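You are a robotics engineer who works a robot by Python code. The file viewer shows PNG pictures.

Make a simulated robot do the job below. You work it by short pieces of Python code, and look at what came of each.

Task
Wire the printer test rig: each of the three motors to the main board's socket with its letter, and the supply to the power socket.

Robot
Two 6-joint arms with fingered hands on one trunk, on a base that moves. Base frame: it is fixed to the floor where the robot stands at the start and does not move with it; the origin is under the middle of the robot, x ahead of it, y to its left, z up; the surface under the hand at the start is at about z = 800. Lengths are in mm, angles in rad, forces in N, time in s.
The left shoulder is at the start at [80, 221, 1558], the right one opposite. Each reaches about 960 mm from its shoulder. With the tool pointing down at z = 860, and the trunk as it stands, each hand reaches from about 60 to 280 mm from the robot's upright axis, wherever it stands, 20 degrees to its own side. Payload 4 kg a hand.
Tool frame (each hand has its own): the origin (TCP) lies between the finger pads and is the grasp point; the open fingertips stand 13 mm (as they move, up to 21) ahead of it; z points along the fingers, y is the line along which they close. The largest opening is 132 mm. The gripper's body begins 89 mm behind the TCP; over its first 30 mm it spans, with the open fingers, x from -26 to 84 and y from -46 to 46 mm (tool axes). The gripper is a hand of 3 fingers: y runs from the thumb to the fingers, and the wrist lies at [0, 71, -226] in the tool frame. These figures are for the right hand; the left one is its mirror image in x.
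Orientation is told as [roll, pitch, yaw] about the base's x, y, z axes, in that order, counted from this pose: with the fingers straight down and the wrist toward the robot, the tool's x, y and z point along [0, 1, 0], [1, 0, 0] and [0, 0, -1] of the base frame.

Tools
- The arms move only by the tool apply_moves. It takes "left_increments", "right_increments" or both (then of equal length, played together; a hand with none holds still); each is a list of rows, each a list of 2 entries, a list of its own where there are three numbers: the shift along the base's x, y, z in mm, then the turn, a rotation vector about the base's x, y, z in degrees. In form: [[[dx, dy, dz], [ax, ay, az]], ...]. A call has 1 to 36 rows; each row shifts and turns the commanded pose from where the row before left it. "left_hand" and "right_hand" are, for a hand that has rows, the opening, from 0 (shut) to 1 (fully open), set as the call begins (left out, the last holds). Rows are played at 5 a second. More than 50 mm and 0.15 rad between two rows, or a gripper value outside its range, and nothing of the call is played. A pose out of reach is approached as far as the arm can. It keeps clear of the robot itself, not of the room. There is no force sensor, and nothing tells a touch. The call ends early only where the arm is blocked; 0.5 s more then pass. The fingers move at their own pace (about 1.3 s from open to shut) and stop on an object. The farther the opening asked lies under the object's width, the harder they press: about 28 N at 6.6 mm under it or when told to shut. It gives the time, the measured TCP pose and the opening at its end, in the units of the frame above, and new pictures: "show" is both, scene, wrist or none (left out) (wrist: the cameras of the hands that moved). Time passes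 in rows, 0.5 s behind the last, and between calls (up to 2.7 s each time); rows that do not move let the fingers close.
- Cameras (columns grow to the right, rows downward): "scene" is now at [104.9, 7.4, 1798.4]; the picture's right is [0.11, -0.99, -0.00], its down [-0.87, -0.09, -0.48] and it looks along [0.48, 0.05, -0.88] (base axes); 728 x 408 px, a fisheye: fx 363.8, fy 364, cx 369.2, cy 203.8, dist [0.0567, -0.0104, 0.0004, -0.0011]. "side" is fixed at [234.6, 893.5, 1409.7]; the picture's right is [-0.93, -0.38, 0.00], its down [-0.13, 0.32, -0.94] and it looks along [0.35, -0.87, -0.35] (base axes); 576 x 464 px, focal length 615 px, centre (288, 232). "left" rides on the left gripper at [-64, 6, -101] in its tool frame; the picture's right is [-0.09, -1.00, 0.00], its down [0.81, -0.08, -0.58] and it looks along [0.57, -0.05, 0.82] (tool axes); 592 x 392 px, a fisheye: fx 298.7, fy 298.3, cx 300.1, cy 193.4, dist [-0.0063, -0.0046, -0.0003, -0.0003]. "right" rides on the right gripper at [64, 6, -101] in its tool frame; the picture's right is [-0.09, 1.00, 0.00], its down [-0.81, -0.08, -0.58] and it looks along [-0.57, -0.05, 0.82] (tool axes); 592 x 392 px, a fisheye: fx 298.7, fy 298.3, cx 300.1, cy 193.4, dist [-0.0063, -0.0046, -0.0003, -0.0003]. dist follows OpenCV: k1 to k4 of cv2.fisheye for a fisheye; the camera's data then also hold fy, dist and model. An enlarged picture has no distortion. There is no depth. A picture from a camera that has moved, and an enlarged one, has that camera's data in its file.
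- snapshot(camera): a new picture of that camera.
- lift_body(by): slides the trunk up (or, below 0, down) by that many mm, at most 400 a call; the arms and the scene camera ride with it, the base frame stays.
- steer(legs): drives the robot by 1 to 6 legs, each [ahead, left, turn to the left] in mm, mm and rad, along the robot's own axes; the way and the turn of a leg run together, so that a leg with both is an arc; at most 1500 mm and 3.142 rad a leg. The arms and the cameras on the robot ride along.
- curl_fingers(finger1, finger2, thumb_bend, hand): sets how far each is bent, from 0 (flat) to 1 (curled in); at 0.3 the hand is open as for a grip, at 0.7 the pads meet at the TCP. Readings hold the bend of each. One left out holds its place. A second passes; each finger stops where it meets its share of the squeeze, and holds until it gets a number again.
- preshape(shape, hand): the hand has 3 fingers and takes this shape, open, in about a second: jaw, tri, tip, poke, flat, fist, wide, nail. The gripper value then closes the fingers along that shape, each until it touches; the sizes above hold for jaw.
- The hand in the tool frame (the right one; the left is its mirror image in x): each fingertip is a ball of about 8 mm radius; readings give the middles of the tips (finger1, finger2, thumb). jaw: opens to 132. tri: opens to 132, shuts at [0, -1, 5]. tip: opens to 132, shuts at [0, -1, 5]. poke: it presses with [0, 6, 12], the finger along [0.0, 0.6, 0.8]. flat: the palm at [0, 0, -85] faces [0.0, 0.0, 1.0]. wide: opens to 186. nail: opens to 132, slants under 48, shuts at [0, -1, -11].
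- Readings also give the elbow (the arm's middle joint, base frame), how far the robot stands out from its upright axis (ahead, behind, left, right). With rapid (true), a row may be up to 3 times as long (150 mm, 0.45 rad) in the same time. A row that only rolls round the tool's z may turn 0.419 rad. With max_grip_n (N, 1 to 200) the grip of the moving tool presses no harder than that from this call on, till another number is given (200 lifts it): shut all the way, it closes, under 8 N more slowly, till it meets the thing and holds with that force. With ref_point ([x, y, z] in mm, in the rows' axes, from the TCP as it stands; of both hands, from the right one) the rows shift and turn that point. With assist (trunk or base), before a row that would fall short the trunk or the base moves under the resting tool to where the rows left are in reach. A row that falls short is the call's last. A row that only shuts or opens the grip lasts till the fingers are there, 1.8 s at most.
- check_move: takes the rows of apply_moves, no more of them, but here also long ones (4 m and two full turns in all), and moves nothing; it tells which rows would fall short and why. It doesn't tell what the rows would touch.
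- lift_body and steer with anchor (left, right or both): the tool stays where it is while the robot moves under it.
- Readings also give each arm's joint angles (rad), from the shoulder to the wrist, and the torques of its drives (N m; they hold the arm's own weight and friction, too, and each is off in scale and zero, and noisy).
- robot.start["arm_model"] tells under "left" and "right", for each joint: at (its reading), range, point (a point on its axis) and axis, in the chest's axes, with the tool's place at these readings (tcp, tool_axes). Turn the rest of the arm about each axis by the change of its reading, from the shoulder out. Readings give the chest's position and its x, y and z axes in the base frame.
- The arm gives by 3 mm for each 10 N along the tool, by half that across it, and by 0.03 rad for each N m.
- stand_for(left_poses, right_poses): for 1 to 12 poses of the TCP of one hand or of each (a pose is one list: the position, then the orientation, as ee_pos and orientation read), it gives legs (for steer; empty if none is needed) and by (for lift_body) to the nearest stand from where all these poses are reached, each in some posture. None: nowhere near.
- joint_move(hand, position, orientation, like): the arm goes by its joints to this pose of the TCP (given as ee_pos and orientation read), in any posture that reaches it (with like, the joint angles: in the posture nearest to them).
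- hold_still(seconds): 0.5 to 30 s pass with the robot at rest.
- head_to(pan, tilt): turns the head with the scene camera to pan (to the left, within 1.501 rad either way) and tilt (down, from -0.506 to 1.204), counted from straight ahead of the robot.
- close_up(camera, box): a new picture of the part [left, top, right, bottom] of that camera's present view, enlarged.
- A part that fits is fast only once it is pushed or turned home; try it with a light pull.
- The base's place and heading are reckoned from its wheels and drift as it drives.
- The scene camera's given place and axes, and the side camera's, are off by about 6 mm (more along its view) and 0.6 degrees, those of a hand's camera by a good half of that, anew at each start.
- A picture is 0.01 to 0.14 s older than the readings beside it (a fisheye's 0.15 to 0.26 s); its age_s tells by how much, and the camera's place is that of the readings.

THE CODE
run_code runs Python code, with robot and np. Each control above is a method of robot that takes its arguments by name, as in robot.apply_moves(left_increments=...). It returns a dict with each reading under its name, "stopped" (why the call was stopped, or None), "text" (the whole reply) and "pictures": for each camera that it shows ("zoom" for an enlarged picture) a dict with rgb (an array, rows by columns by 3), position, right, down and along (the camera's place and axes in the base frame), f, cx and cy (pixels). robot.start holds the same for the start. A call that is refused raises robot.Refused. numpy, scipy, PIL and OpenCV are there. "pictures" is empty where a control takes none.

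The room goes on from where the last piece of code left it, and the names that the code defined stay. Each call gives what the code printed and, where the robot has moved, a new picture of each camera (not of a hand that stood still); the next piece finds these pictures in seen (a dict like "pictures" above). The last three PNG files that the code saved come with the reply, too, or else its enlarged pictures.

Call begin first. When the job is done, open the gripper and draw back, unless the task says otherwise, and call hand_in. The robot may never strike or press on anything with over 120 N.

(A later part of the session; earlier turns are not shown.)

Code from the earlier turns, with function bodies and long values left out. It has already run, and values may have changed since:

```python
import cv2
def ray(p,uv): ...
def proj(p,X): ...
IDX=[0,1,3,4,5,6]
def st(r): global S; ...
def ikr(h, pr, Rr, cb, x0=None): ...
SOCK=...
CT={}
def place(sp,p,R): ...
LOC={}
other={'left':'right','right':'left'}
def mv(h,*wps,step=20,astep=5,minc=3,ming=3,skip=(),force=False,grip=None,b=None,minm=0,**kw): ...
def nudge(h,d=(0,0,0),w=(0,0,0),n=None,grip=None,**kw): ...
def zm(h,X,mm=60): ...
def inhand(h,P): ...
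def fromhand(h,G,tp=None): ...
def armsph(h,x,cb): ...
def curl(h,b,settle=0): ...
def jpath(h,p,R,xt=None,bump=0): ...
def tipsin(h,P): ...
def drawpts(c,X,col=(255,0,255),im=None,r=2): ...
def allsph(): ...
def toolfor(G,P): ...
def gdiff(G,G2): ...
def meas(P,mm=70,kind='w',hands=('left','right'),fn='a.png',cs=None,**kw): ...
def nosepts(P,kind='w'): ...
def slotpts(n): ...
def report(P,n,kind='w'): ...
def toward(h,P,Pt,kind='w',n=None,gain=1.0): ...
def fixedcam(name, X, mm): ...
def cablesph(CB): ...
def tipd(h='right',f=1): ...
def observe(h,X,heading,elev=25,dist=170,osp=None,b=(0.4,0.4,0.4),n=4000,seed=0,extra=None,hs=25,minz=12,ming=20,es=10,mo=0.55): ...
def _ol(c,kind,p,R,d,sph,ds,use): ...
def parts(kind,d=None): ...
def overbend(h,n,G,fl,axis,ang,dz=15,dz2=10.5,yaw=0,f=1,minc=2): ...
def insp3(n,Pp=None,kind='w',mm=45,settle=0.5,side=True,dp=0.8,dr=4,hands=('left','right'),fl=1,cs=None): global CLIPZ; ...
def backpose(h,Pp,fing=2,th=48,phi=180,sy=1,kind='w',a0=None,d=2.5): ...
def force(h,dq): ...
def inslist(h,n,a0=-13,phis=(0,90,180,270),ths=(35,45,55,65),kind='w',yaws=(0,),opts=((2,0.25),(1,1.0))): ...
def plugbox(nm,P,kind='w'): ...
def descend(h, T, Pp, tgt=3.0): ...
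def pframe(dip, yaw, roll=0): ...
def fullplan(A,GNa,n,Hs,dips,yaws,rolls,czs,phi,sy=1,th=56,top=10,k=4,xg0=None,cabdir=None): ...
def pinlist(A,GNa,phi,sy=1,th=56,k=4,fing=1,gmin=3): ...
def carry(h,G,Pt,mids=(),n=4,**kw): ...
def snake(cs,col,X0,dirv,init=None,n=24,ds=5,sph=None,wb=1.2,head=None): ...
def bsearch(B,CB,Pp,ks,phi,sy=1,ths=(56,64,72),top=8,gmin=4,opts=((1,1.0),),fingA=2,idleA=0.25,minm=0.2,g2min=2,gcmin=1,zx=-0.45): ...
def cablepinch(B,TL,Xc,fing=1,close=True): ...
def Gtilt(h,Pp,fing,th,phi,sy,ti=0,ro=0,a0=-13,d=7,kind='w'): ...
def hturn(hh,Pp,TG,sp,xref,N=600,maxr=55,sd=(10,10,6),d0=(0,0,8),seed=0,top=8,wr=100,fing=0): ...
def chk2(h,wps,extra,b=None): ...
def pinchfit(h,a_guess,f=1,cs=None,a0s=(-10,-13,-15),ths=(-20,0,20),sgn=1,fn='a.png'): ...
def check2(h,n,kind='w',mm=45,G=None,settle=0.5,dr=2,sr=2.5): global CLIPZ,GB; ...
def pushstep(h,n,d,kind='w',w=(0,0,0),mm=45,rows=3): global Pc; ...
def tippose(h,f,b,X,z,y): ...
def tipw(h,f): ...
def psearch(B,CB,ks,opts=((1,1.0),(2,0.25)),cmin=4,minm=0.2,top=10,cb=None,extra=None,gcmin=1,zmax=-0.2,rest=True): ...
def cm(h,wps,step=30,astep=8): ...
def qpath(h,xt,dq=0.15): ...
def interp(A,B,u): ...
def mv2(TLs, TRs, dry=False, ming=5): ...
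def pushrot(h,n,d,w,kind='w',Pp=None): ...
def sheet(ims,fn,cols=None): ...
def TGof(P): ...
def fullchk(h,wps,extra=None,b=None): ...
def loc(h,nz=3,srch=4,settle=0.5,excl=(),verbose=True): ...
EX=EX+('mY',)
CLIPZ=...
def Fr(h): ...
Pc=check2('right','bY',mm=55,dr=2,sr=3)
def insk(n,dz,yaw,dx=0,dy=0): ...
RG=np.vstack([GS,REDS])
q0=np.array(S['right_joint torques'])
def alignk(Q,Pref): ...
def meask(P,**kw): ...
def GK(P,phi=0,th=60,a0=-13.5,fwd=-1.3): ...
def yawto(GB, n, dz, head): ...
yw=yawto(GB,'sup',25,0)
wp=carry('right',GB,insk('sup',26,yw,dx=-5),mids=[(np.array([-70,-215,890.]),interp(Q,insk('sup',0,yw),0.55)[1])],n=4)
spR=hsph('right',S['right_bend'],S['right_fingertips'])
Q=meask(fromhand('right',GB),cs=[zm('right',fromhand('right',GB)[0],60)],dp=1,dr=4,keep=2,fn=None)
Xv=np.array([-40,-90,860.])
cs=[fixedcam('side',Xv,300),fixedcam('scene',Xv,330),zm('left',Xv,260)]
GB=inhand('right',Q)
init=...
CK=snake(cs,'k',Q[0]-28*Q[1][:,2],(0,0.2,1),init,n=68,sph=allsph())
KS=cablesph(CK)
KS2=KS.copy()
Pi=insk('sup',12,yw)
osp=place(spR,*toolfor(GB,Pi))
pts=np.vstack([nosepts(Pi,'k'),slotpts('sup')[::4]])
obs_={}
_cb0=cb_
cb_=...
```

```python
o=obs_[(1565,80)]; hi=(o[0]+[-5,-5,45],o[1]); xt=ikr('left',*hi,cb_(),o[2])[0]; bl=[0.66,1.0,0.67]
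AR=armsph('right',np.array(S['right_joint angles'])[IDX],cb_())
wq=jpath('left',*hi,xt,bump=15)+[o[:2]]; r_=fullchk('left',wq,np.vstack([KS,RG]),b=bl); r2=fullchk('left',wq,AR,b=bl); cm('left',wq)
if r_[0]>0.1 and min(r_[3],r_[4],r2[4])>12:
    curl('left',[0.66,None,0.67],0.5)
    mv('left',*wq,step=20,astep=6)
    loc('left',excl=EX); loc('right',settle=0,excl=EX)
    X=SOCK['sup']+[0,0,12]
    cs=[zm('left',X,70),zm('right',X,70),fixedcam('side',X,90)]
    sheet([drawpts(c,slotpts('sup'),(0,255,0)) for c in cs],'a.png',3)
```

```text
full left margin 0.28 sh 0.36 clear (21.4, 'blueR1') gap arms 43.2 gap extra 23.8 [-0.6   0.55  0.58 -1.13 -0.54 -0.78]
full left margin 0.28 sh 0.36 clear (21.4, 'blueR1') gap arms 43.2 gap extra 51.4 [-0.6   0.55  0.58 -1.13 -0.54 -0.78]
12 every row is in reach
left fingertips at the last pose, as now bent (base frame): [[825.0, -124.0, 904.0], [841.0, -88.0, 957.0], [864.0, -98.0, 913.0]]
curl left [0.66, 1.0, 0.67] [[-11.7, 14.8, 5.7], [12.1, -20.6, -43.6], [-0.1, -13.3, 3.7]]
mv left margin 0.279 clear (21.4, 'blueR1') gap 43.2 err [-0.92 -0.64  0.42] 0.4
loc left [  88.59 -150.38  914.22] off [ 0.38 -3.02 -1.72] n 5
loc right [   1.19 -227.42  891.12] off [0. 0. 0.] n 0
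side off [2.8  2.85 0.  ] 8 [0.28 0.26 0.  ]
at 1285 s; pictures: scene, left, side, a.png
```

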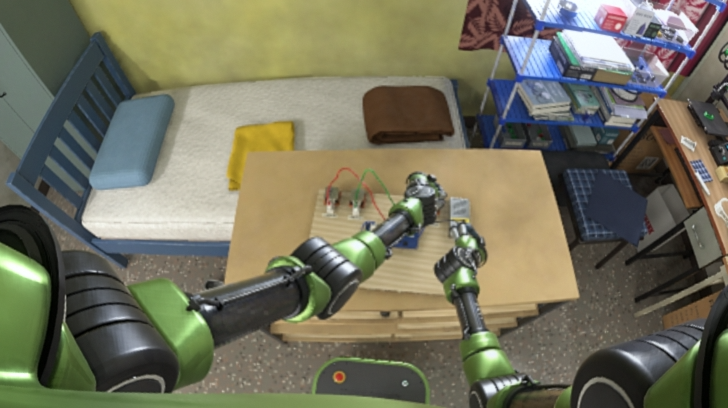

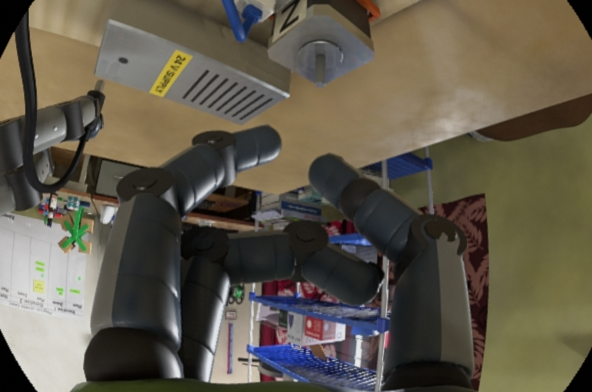

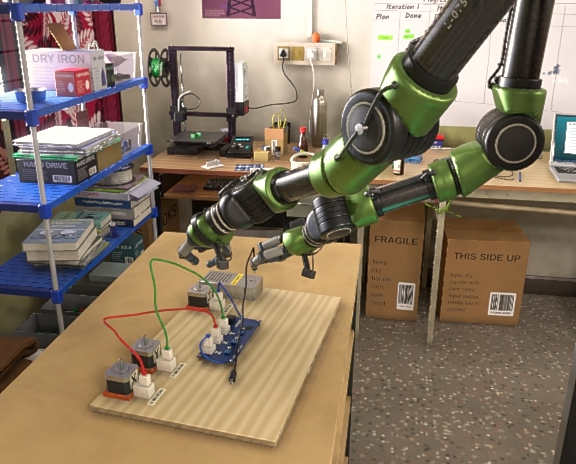

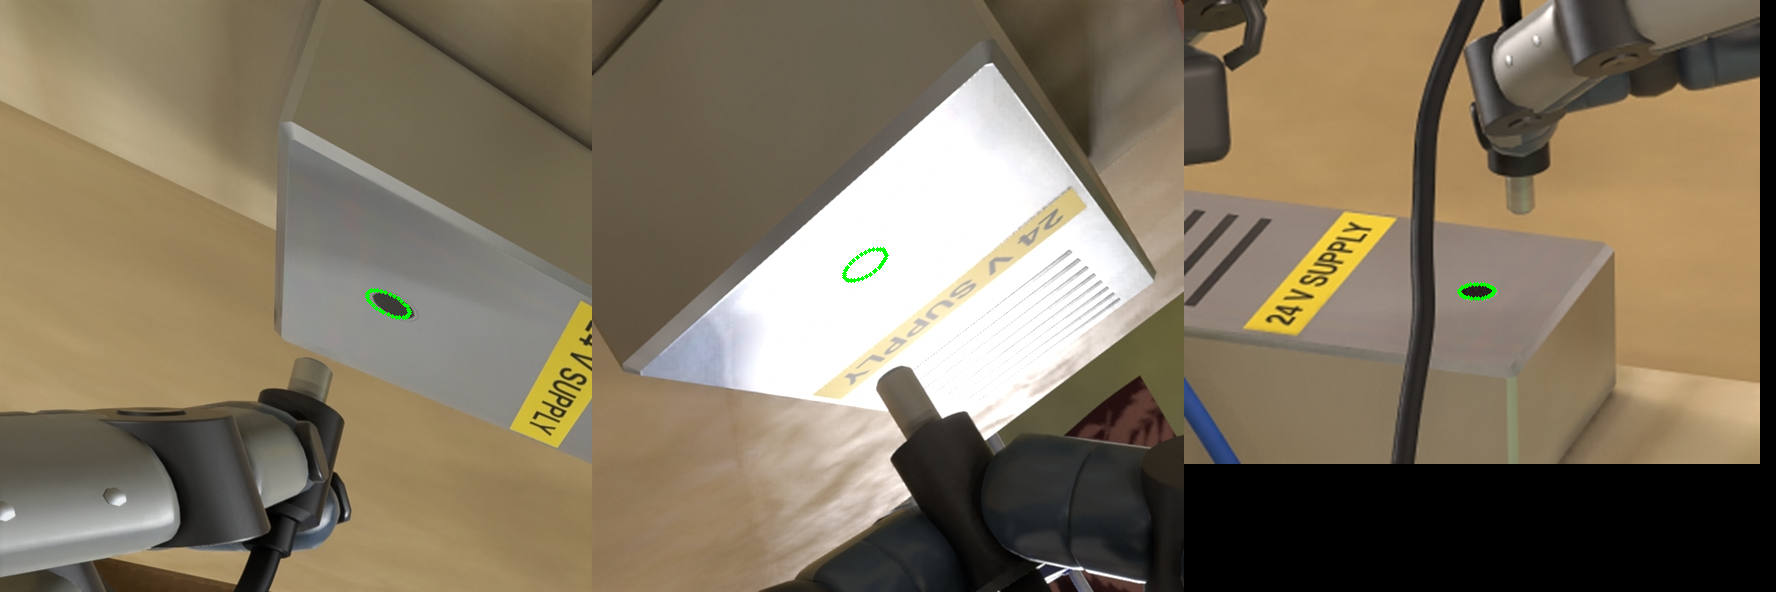

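```python
Q=fromhand('right',GB); yw2=yw+30
wp=carry('right',GB,insk('sup',20,yw2,dx=-1),n=5); r_=fullchk('right',wp,np.vstack([armsph('left',np.array(S['left_joint angles'])[IDX],cb_())])); cm('right',wp)
if r_[0]>0.1:
    mv('right',*wp,step=6,astep=3)
    loc('right',excl=EX); loc('left',settle=0,excl=EX)
    cs=[zm('left',X,60),zm('right',X,60),fixedcam('side',X,80)]
    sheet([drawpts(c,slotpts('sup')[::3],(0,255,0)) for c in cs],'a.png',3); print(tipd('right',0))
```

```text
full right margin 0.92 sh -0.1 clear (24.2, 'sup') gap arms 52.5 gap extra 64.6 [ 0.13 -0.07  1.22 -0.44 -0.28 -0.97]
5 every row is in reach
right fingertips at the last pose, as now bent (base frame): [[761.0, -194.0, 879.0], [752.0, -246.0, 904.0], [776.0, -210.0, 879.0]]
mv right margin 0.921 clear (24.2, 'sup') gap 49.3 err [-1.01 -0.11  0.23] 0.3
loc right [   9.5  -224.64  884.52] off [0.6  0.99 0.05] n 5
loc left [  88.66 -150.64  914.06] off [ 0.55 -3.21 -1.88] n 5
side off [2.62 3.04 0.  ] 8 [0.26 0.29 0.  ]
22.1
at 1291 s; pictures: scene, right, side, a.png
```

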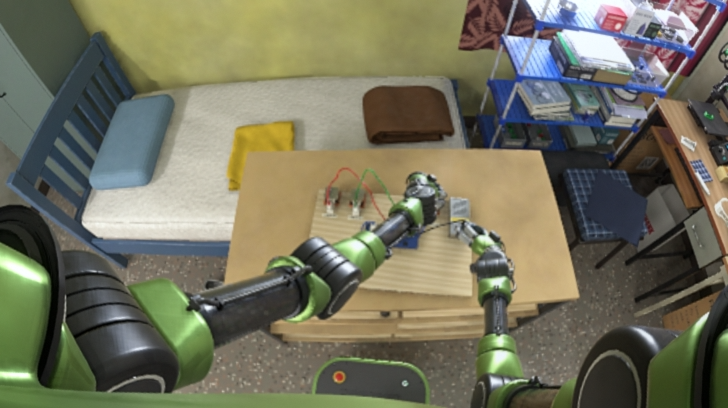

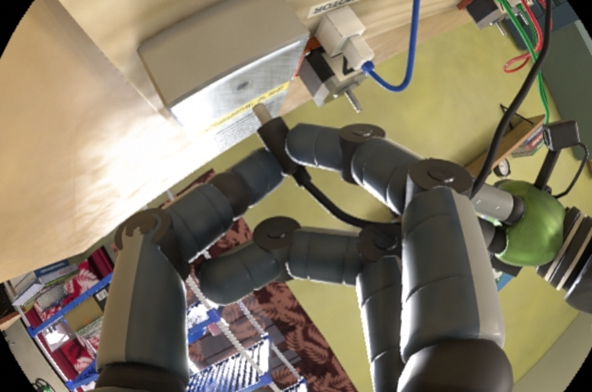

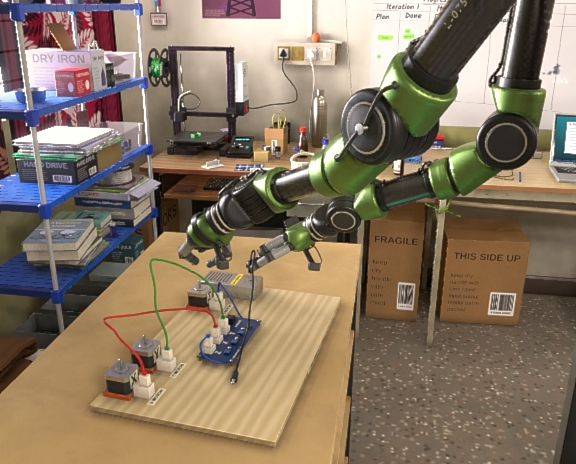

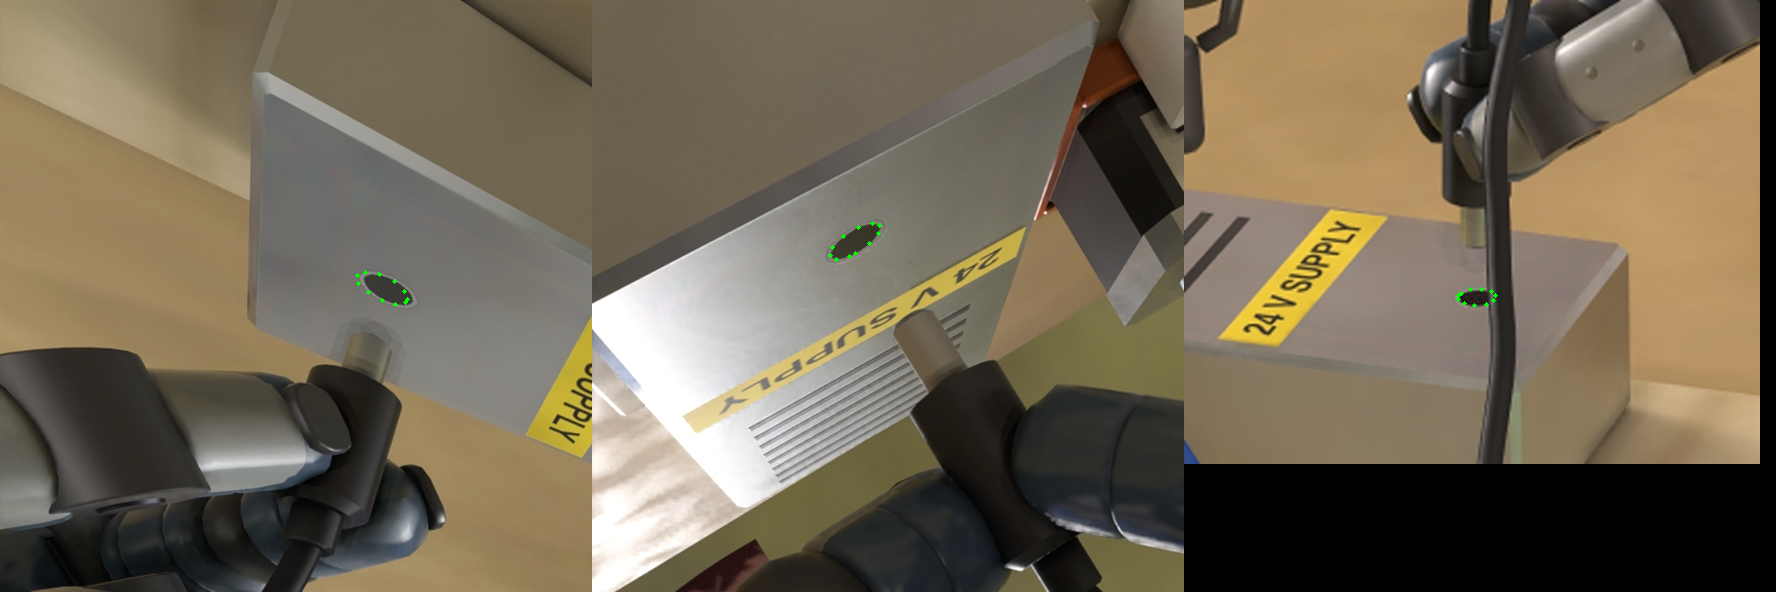

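```python
def holepx(c,n):
    g=c['rgb'].astype(np.float32).mean(2); uv=proj(c,slotpts(n)); ctr=uv.mean(0); r=np.abs(uv-ctr).max()*1.5
    x0,y0=(ctr-r).astype(int); x1,y1=(ctr+r).astype(int); sub=g[y0:y1,x0:x1]
    thr=(np.percentile(sub,3)+np.median(sub))/2; m=(sub<thr).astype(np.uint8); k,lab,stt,cen=cv2.connectedComponentsWithStats(m)
    j=1+int(np.argmin(np.linalg.norm(cen[1:]-(ctr-[x0,y0]),axis=1)/np.sqrt(stt[1:,4]))); return cen[j]+[x0,y0],stt[j,4]
def shiftcam(c,d): c=dict(c); c['position']=c['position']+d; return c
DLT={}
def holecal(h,n):
    loc(h,settle=0,verbose=False,excl=EX+(n,)); c=zm(h,SOCK[n]+[0,0,4],45); uv,ar=holepx(c,n); o,d=ray(c,uv); v=SOCK[n]-o; DLT[h]=v-d*(v@d)
    pix=np.linalg.norm(v)/c['f']; print(h,'delta',DLT[h],'hole r',round(float(np.sqrt(ar/np.pi/abs(d[2]))*pix),2),'n',len(LOC[h]['ob']))
def checkk(h,n,mm=45,dr=2,sr=3,settle=0.5):
    global CLIPZ,GB
    ex=EX+(n,); loc(h,verbose=False,settle=settle,excl=ex); loc(other[h],settle=0,verbose=False,excl=ex)
    for k in LOC: LOC[k]['off']=LOC[k]['off']+DLT[k]; LOC[k]['p']=LOC[k]['p']+DLT[k]; LOC[k]['c']=shiftcam(LOC[k]['c'],DLT[k])
    Pp=fromhand(h,GB); ctr=Pp[0]-4*Pp[1][:,2]; cs=[zm(k,ctr,mm) for k in('left','right')]; CLIPZ=SOCK[n][2]
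    try: Q=meask(Pp,cs=cs,dp=0.5,dr=dr,keep=3,fn=None,sp=0.9,sr=sr)
    finally: CLIPZ=0
    sheet([drawpts(c,slotpts(n)[::2],(0,255,0),im,1) for c,im in zip(cs,meas.ims)],'a.png'); report(Q,n,'k'); print('in hand',*gdiff(GB,inhand(h,Q)),[len(LOC[k]['ob']) for k in LOC]); GB=inhand(h,Q); return Q
def pushk(h,n,d,w=(0,0,0),rows=3,mm=50):
    global Pc
    nudge(h,d,w,n=rows); Pc=checkk(h,n,mm=mm,dr=4,sr=5); print('F',force(h,np.array(S[h+'_joint torques'])-q0),S[h+'_fingertips'][0],S[h+'_fingertips'][2],tipd(h,0)); return Pc
holecal('left','sup'); holecal('right','sup')
Pc=checkk('right','sup',mm=55,dr=4,sr=5); print(tipsin('right',Pc))
```

```text
loc left [  88.12 -147.65  916.22] off [ 0.02 -0.21  0.28] n 2
left delta [-0.14 -0.04  0.07] hole r 5.09 n 2
loc right [   8.84 -224.74  884.94] off [-0.07  0.79  0.45] n 1
right delta [-0.05  0.08 -0.08] hole r 3.69 n 1
loc right [   8.84 -224.76  884.93] off [-0.07  0.77  0.44] n 1
loc left [  88.13 -147.66  916.23] off [ 0.02 -0.22  0.29] n 2
multifit [np.float32(0.9), np.float32(0.9), np.float32(0.9), np.float32(0.9), np.float32(0.9), np.float32(0.9)] p [   8.53 -222.61  864.12] w [0.944, 0.33, 0.018] a [0.02, -0.003, -1.0] spread [0.02 0.   0.  ]
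tip-slot [-0.27  0.54 11.05] seat gap 20.15 tilt x,y [ 1.17 -0.16] yaw 27.4
in hand [ 0.09 -0.12 -0.05] [-0.84  0.79 -0.01] [2, 1]
[[ -2.87  -9.9  -14.27]
 [-37.4   28.26 -38.84]
 [  1.19  11.9  -13.57]]
at 1292 s; pictures: scene, side, a.png
```

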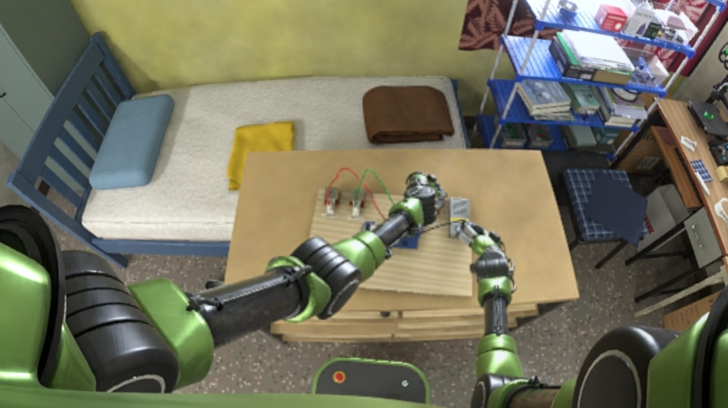

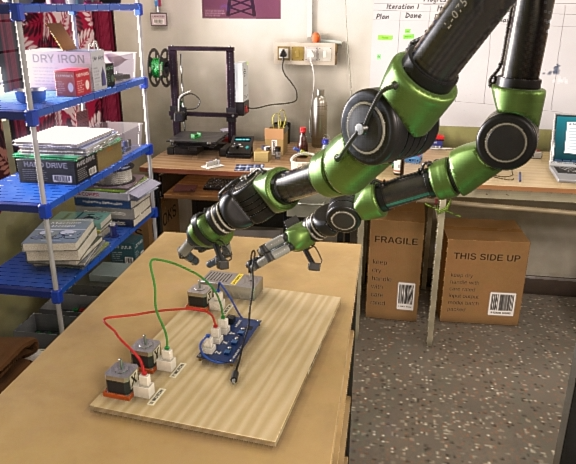

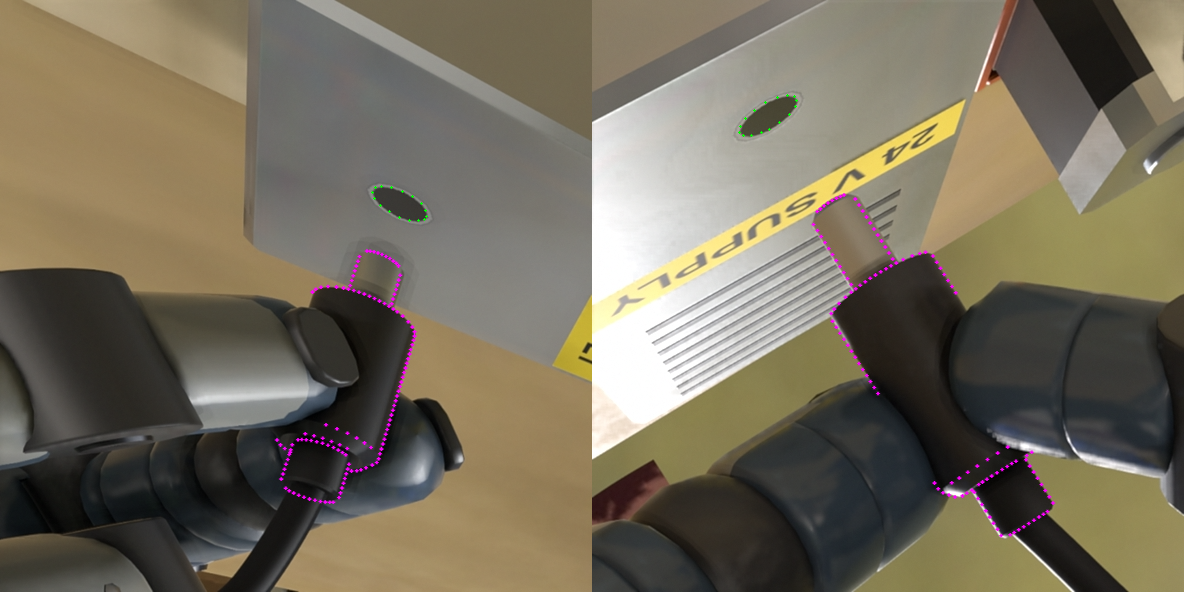

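```python
toward('right',Pc,insk('sup',10.7,0),kind='k')
Pc=checkk('right','sup',mm=45)
```

```text
nudge [ 0.87 -0.62 -9.46] [ 0.16  1.17 -0.  ]
loc left [  88.11 -147.64  916.21] off [ 0.01 -0.21  0.28] n 2
multifit [np.float32(0.9), np.float32(0.9), np.float32(0.9), np.float32(0.9), np.float32(0.9), np.float32(0.9)] p [   8.87 -222.48  855.66] w [0.909, 0.417, 0.005] a [0.001, 0.01, -1.0] spread [0.   0.01 0.01]
tip-slot [-0.1   0.79  2.59] seat gap 11.69 tilt x,y [0.06 0.59] yaw 27.4
in hand [ 0.67 -0.07  0.13] [0.49 0.12 0.  ] [2, 6]
at 1293 s; pictures: scene, right, side, a.png
```

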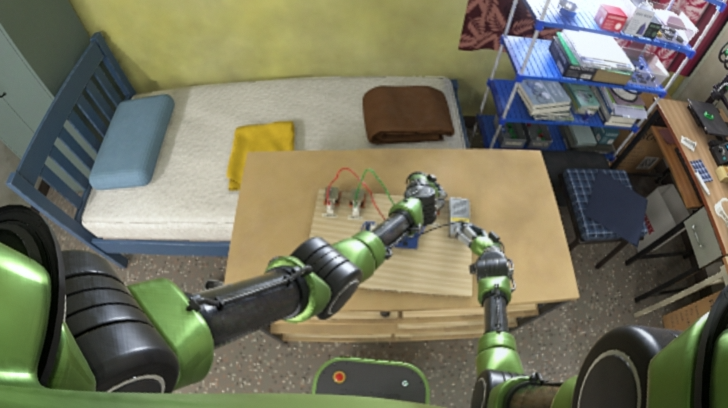

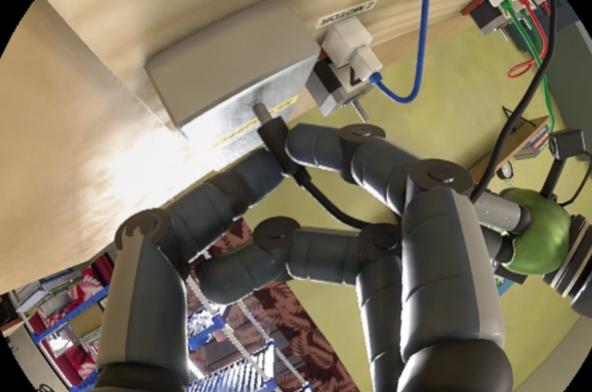

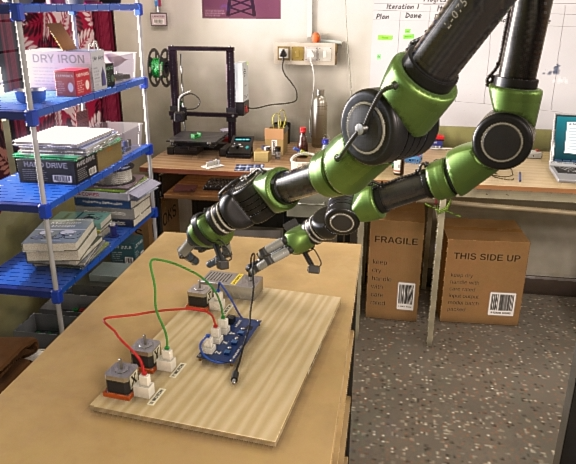

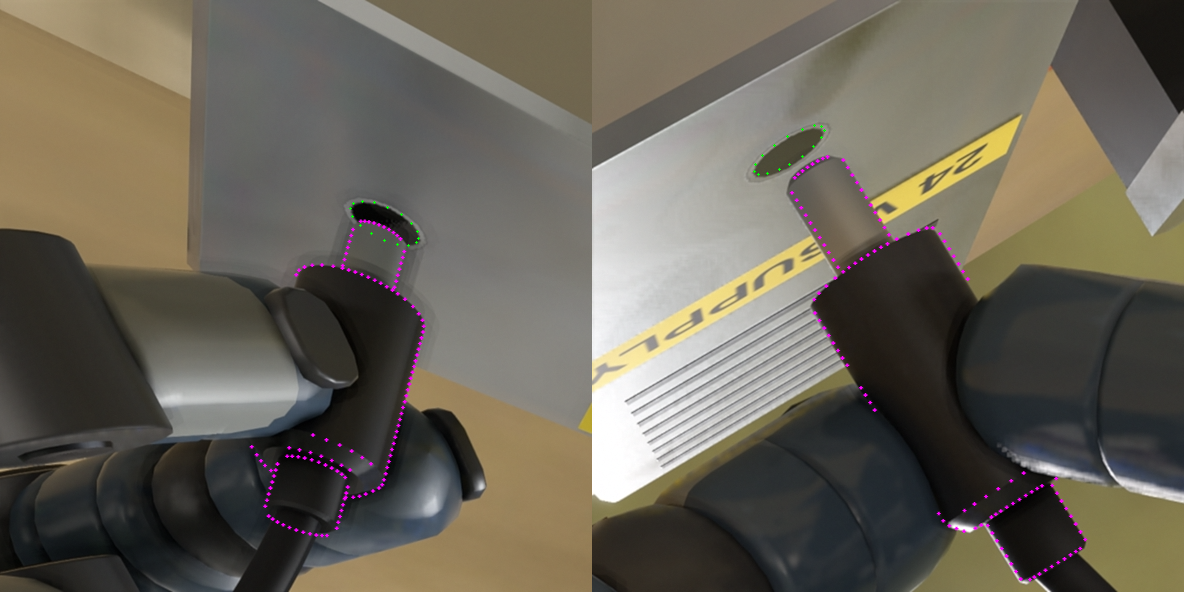

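```python
nudge('right',(0.1,-0.8,-1.7),n=2)
Pc=checkk('right','sup',mm=45); q0=np.array(S['right_joint torques'])
```

```text
loc left [  88.16 -147.68  916.29] off [ 0.06 -0.25  0.36] n 2
multifit [np.float32(0.91), np.float32(0.91), np.float32(0.91), np.float32(0.91), np.float32(0.91), np.float32(0.91)] p [   9.73 -223.06  853.91] w [0.881, 0.472, 0.004] a [0.002, 0.005, -1.0] spread [0.   0.05 0.  ]
tip-slot [0.76 0.17 0.84] seat gap 9.94 tilt x,y [0.1  0.31] yaw 27.3
in hand [-0.43  0.02 -0.11] [-0.29  0.02 -0.  ] [2, 6]
at 1295 s; pictures: scene, side, a.png
```

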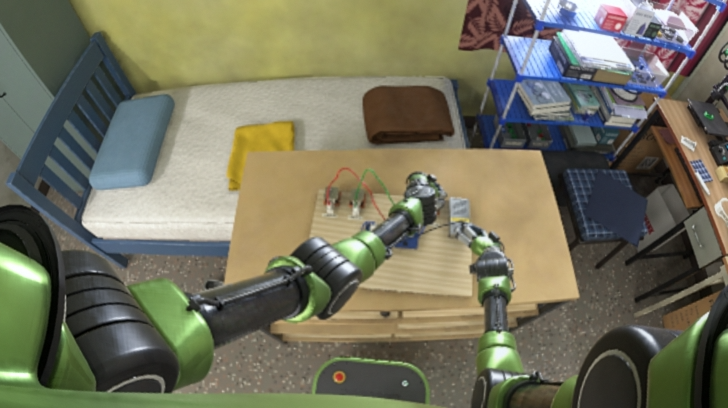

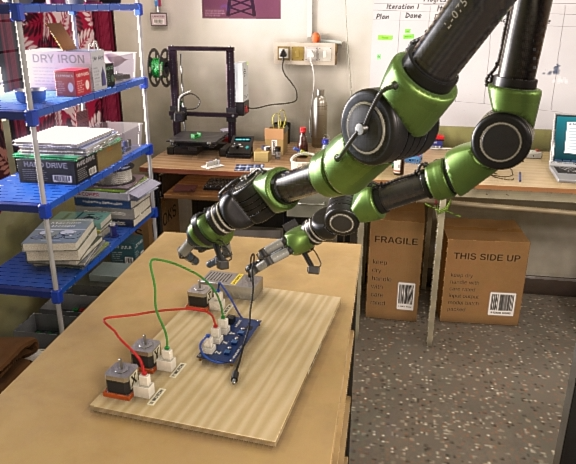

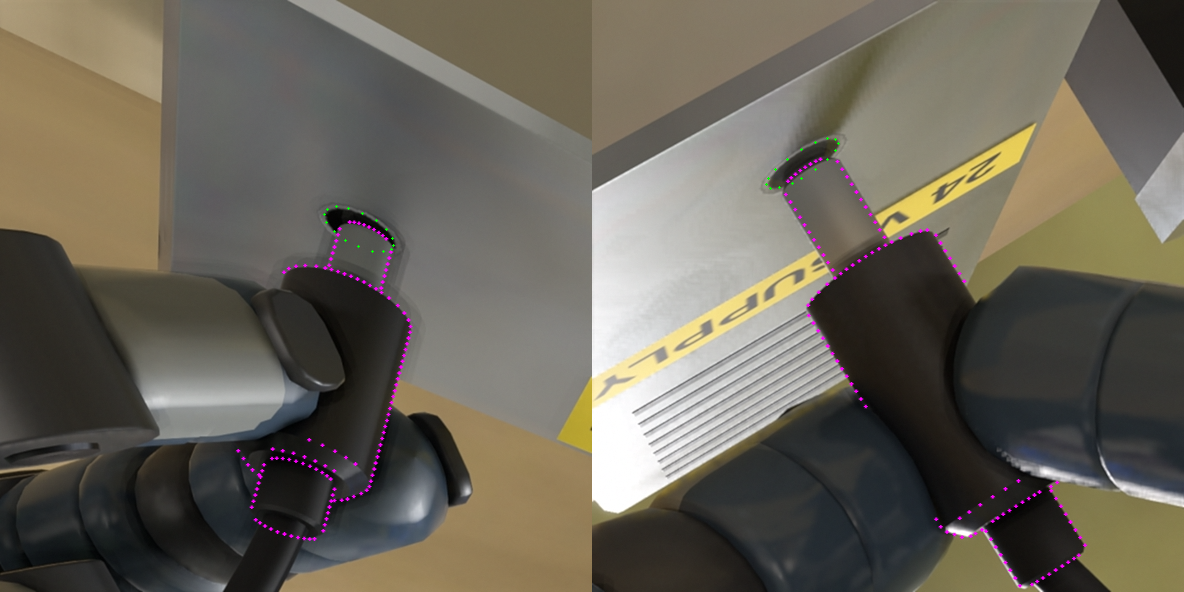

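```python
nudge('right',(-0.7,-0.1,0),n=1)
pushk('right','sup',(-0.1,0,-3.5))
```

```text
loc left [  87.96 -147.49  916.17] off [ 0.05 -0.18  0.25] n 2
multifit [np.float32(0.9), np.float32(0.9), np.float32(0.9), np.float32(0.9), np.float32(0.9), np.float32(0.89)] p [   8.95 -222.78  849.98] w [0.855, 0.518, -0.021] a [-0.004, -0.034, -0.999] spread [0. 0. 0.]
tip-slot [-0.07  0.08 -3.09] seat gap 6.0 tilt x,y [-0.22 -1.95] yaw 27.4
in hand [ 1.69 -0.55 -0.51] [-1.86 -1.22  0.02] [2, 6]
F [ 0.77 -1.5  -2.37] [11.4, 6.7, 1.0] [0.4, -13.2, 2.8] 22.8
at 1297 s; pictures: scene, right, side, a.png
```

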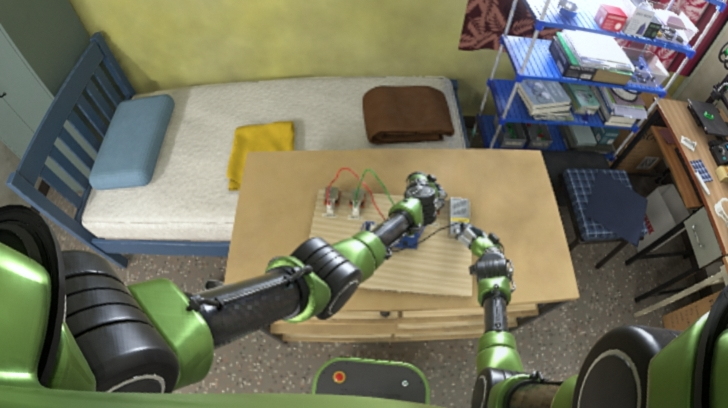

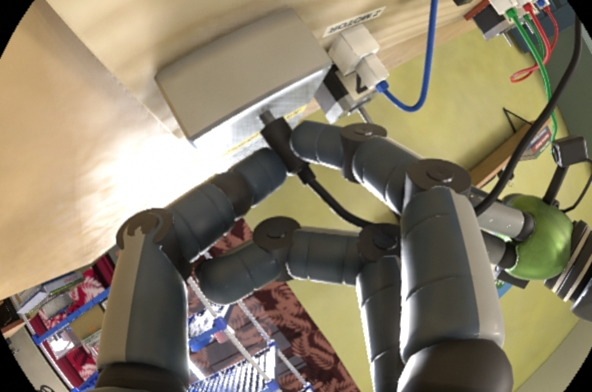

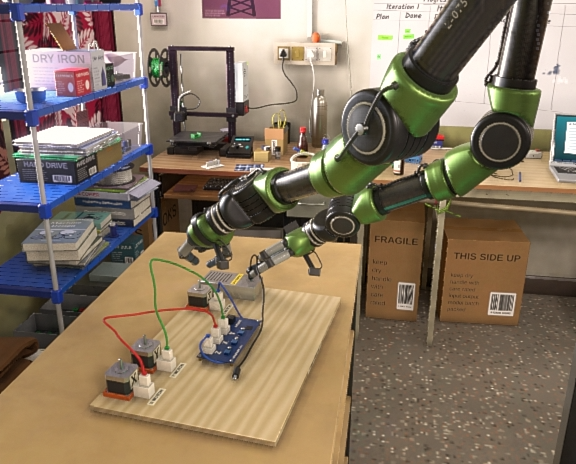

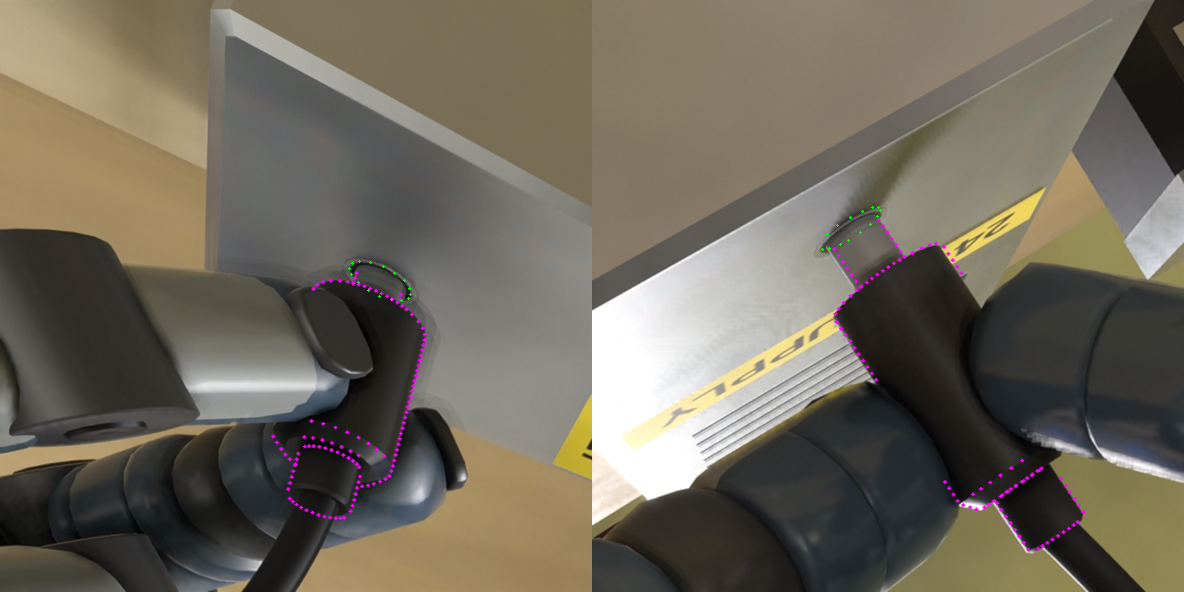

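```python
def offax(h,P):
    t=tipsin(h,P); a,b=t[0,:2],t[2,:2]; d=(b-a)/np.linalg.norm(b-a); return round(float(d[0]*a[1]-d[1]*a[0]),2),np.round(t[[0,2]],1).tolist()
print(offax('right',Pc),S['right_bend'])
Pc=checkk('right','sup',mm=50,settle=1.0); print(offax('right',Pc),S['right_fingertips'],S['right_bend'])
```

```text
(4.2, [[-5.2, -8.6, -13.8], [-2.6, 14.5, -12.4]]) [0.72, 1.0, 0.67]
loc left [  87.99 -147.49  916.15] off [-0.02 -0.17  0.23] n 2
multifit [np.float32(0.9), np.float32(0.9), np.float32(0.9), np.float32(0.9), np.float32(0.9), np.float32(0.9)] p [   9.12 -222.69  849.95] w [0.873, 0.486, -0.037] a [-0.017, -0.046, -0.999] spread [0.01 0.   0.  ]
tip-slot [-0.02  0.08 -3.12] seat gap 5.97 tilt x,y [-0.95 -2.61] yaw 27.4
in hand [-0.1   0.03  0.15] [-0.21 -0.97  0.  ] [2, 6]
(2.56, [[-3.1, -10.7, -14.3], [-1.9, 12.1, -13.7]]) [[11.5, 9.0, 3.0], [-11.8, -21.3, -42.2], [0.1, -10.4, 3.1]] [0.7, 1.0, 0.69]
at 1298 s; pictures: scene, side, a.png
```

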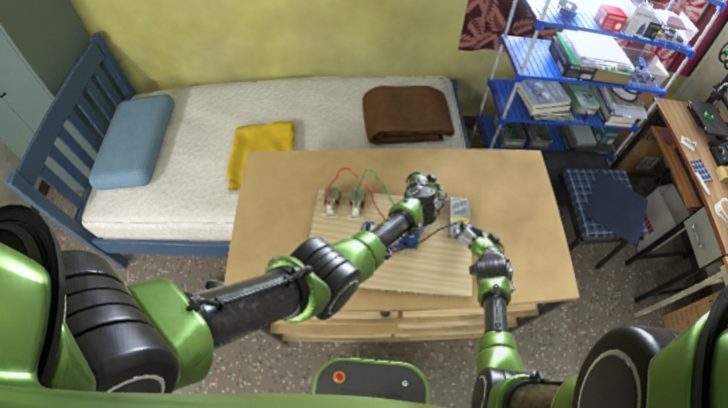

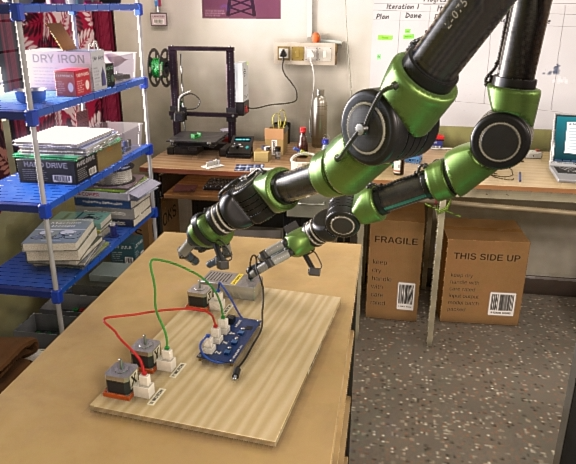

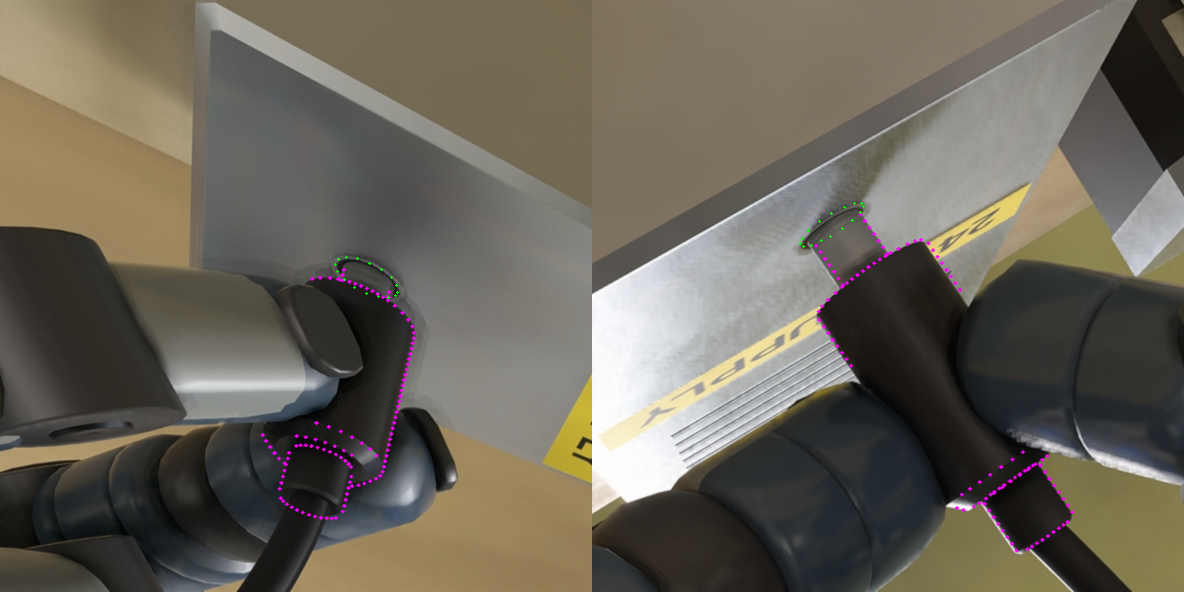

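```python
pushk('right','sup',(-0.4,-1.0,-3.5)); print(offax('right',Pc))
```

```text
loc left [  87.79 -147.41  916.36] off [ 0.05 -0.21  0.3 ] n 2
multifit [np.float32(0.88), np.float32(0.88), np.float32(0.87), np.float32(0.87), np.float32(0.87), np.float32(0.87)] p [   8.97 -222.4   849.5 ] w [0.885, 0.464, -0.036] a [0.004, -0.085, -0.996] spread [0.02 0.04 0.  ]
tip-slot [ 0.02 -0.   -3.54] seat gap 5.53 tilt x,y [ 0.23 -4.89] yaw 27.3
in hand [ 1.16 -0.61 -1.32] [-2.61 -0.32  0.01] [2, 6]
F [-0.76 -0.03 -3.11] [12.1, 11.1, 4.3] [0.2, -8.3, 2.8] 22.8
(2.93, [[-2.8, -11.3, -14.0], [-3.1, 11.6, -13.0]])
at 1301 s; pictures: scene, side, a.png
```

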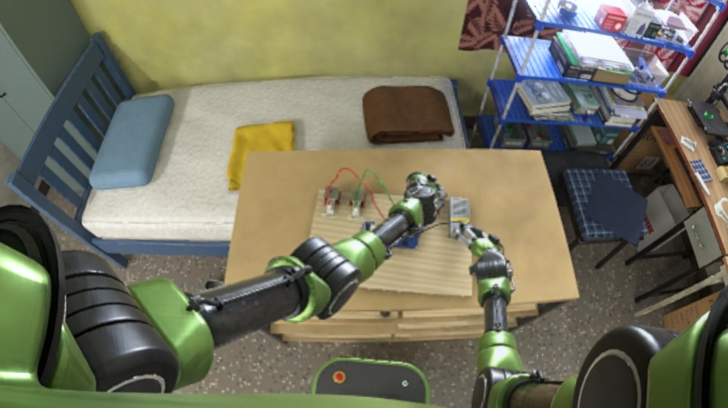

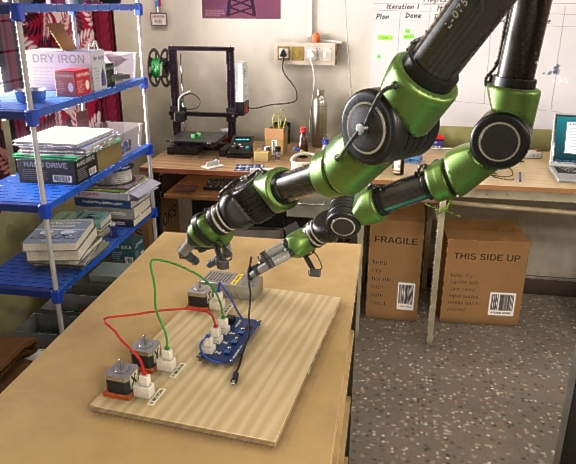

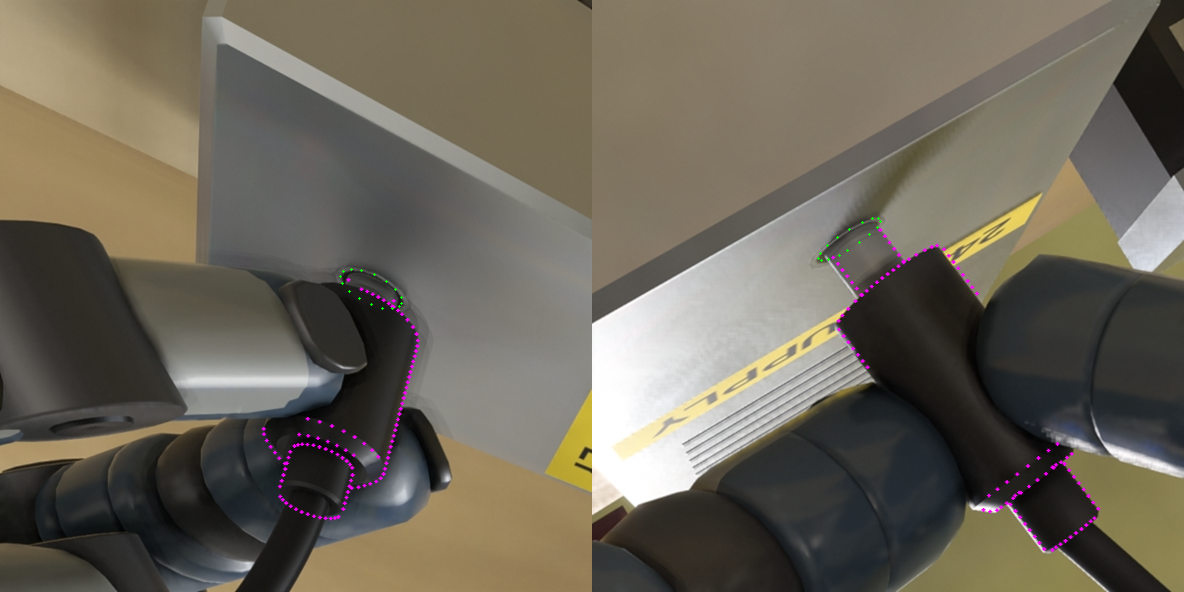

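```python
pushk('right','sup',(-0.2,-2.8,-3.0)); print(offax('right',Pc))
```

```text
loc left [  87.64 -146.61  916.95] off [ 0.46 -0.    0.12] n 2
multifit [np.float32(0.88), np.float32(0.88), np.float32(0.88), np.float32(0.88), np.float32(0.88), np.float32(0.88)] p [   9.1  -222.58  848.68] w [0.829, 0.558, -0.036] a [0.008, -0.077, -0.997] spread [0.04 0.04 0.01]
tip-slot [ 0.19 -0.1  -4.36] seat gap 4.71 tilt x,y [ 0.47 -4.42] yaw 27.5
in hand [-0.77 -1.33 -1.47] [0.21 0.21 0.  ] [2, 6]
F [ 2.09 -2.12 -6.82] [11.9, 11.2, 3.8] [-0.3, -6.7, 2.6] 21.7
(2.3, [[-2.4, -10.1, -12.7], [-2.2, 11.5, -12.6]])
at 1305 s; pictures: scene, side, a.png
```

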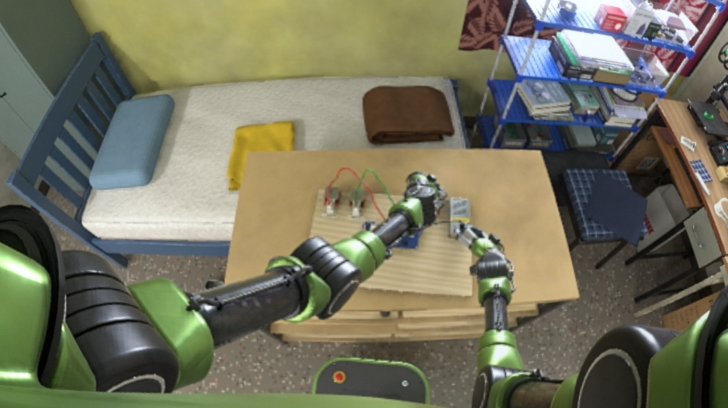

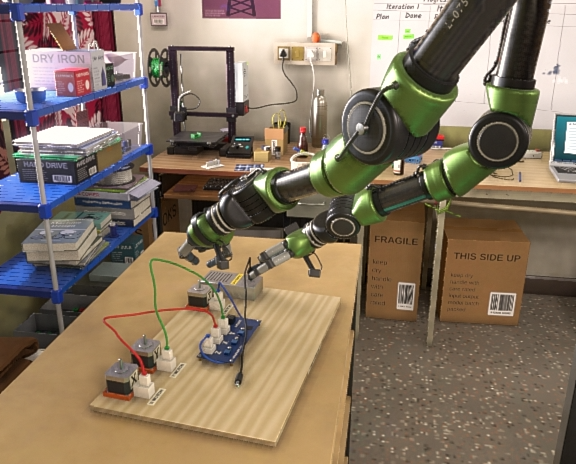

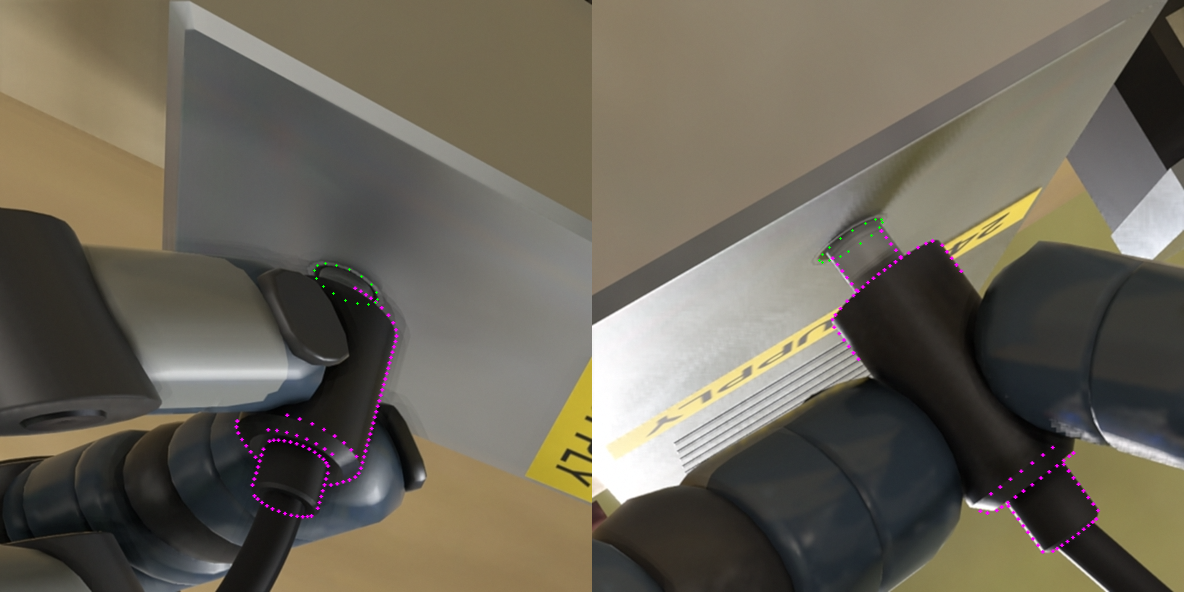

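```python
pushk('right','sup',(-0.5,-3.2,-4.5)); print(offax('right',Pc))
```

```text
loc left [  87.49 -146.32  917.12] off [ 0.47 -0.03  0.16] n 2
multifit [np.float32(0.89), np.float32(0.89), np.float32(0.89), np.float32(0.89), np.float32(0.89), np.float32(0.88)] p [   8.57 -223.12  847.99] w [0.967, 0.249, 0.043] a [0.047, -0.013, -0.999] spread [0.01 0.02 0.01]
tip-slot [ 0.01 -0.06 -5.07] seat gap 4.02 tilt x,y [ 2.71 -0.75] yaw 27.6
in hand [ 1.09 -1.99 -1.94] [2.26 3.67 0.07] [2, 6]
F [ 1.43 -2.26 -8.24] [11.9, 14.5, 4.7] [-0.3, -4.9, 0.4] 23.3
(2.7, [[-1.4, -11.3, -11.9], [-4.1, 11.7, -13.2]])
at 1310 s; pictures: scene, right, side, a.png
```

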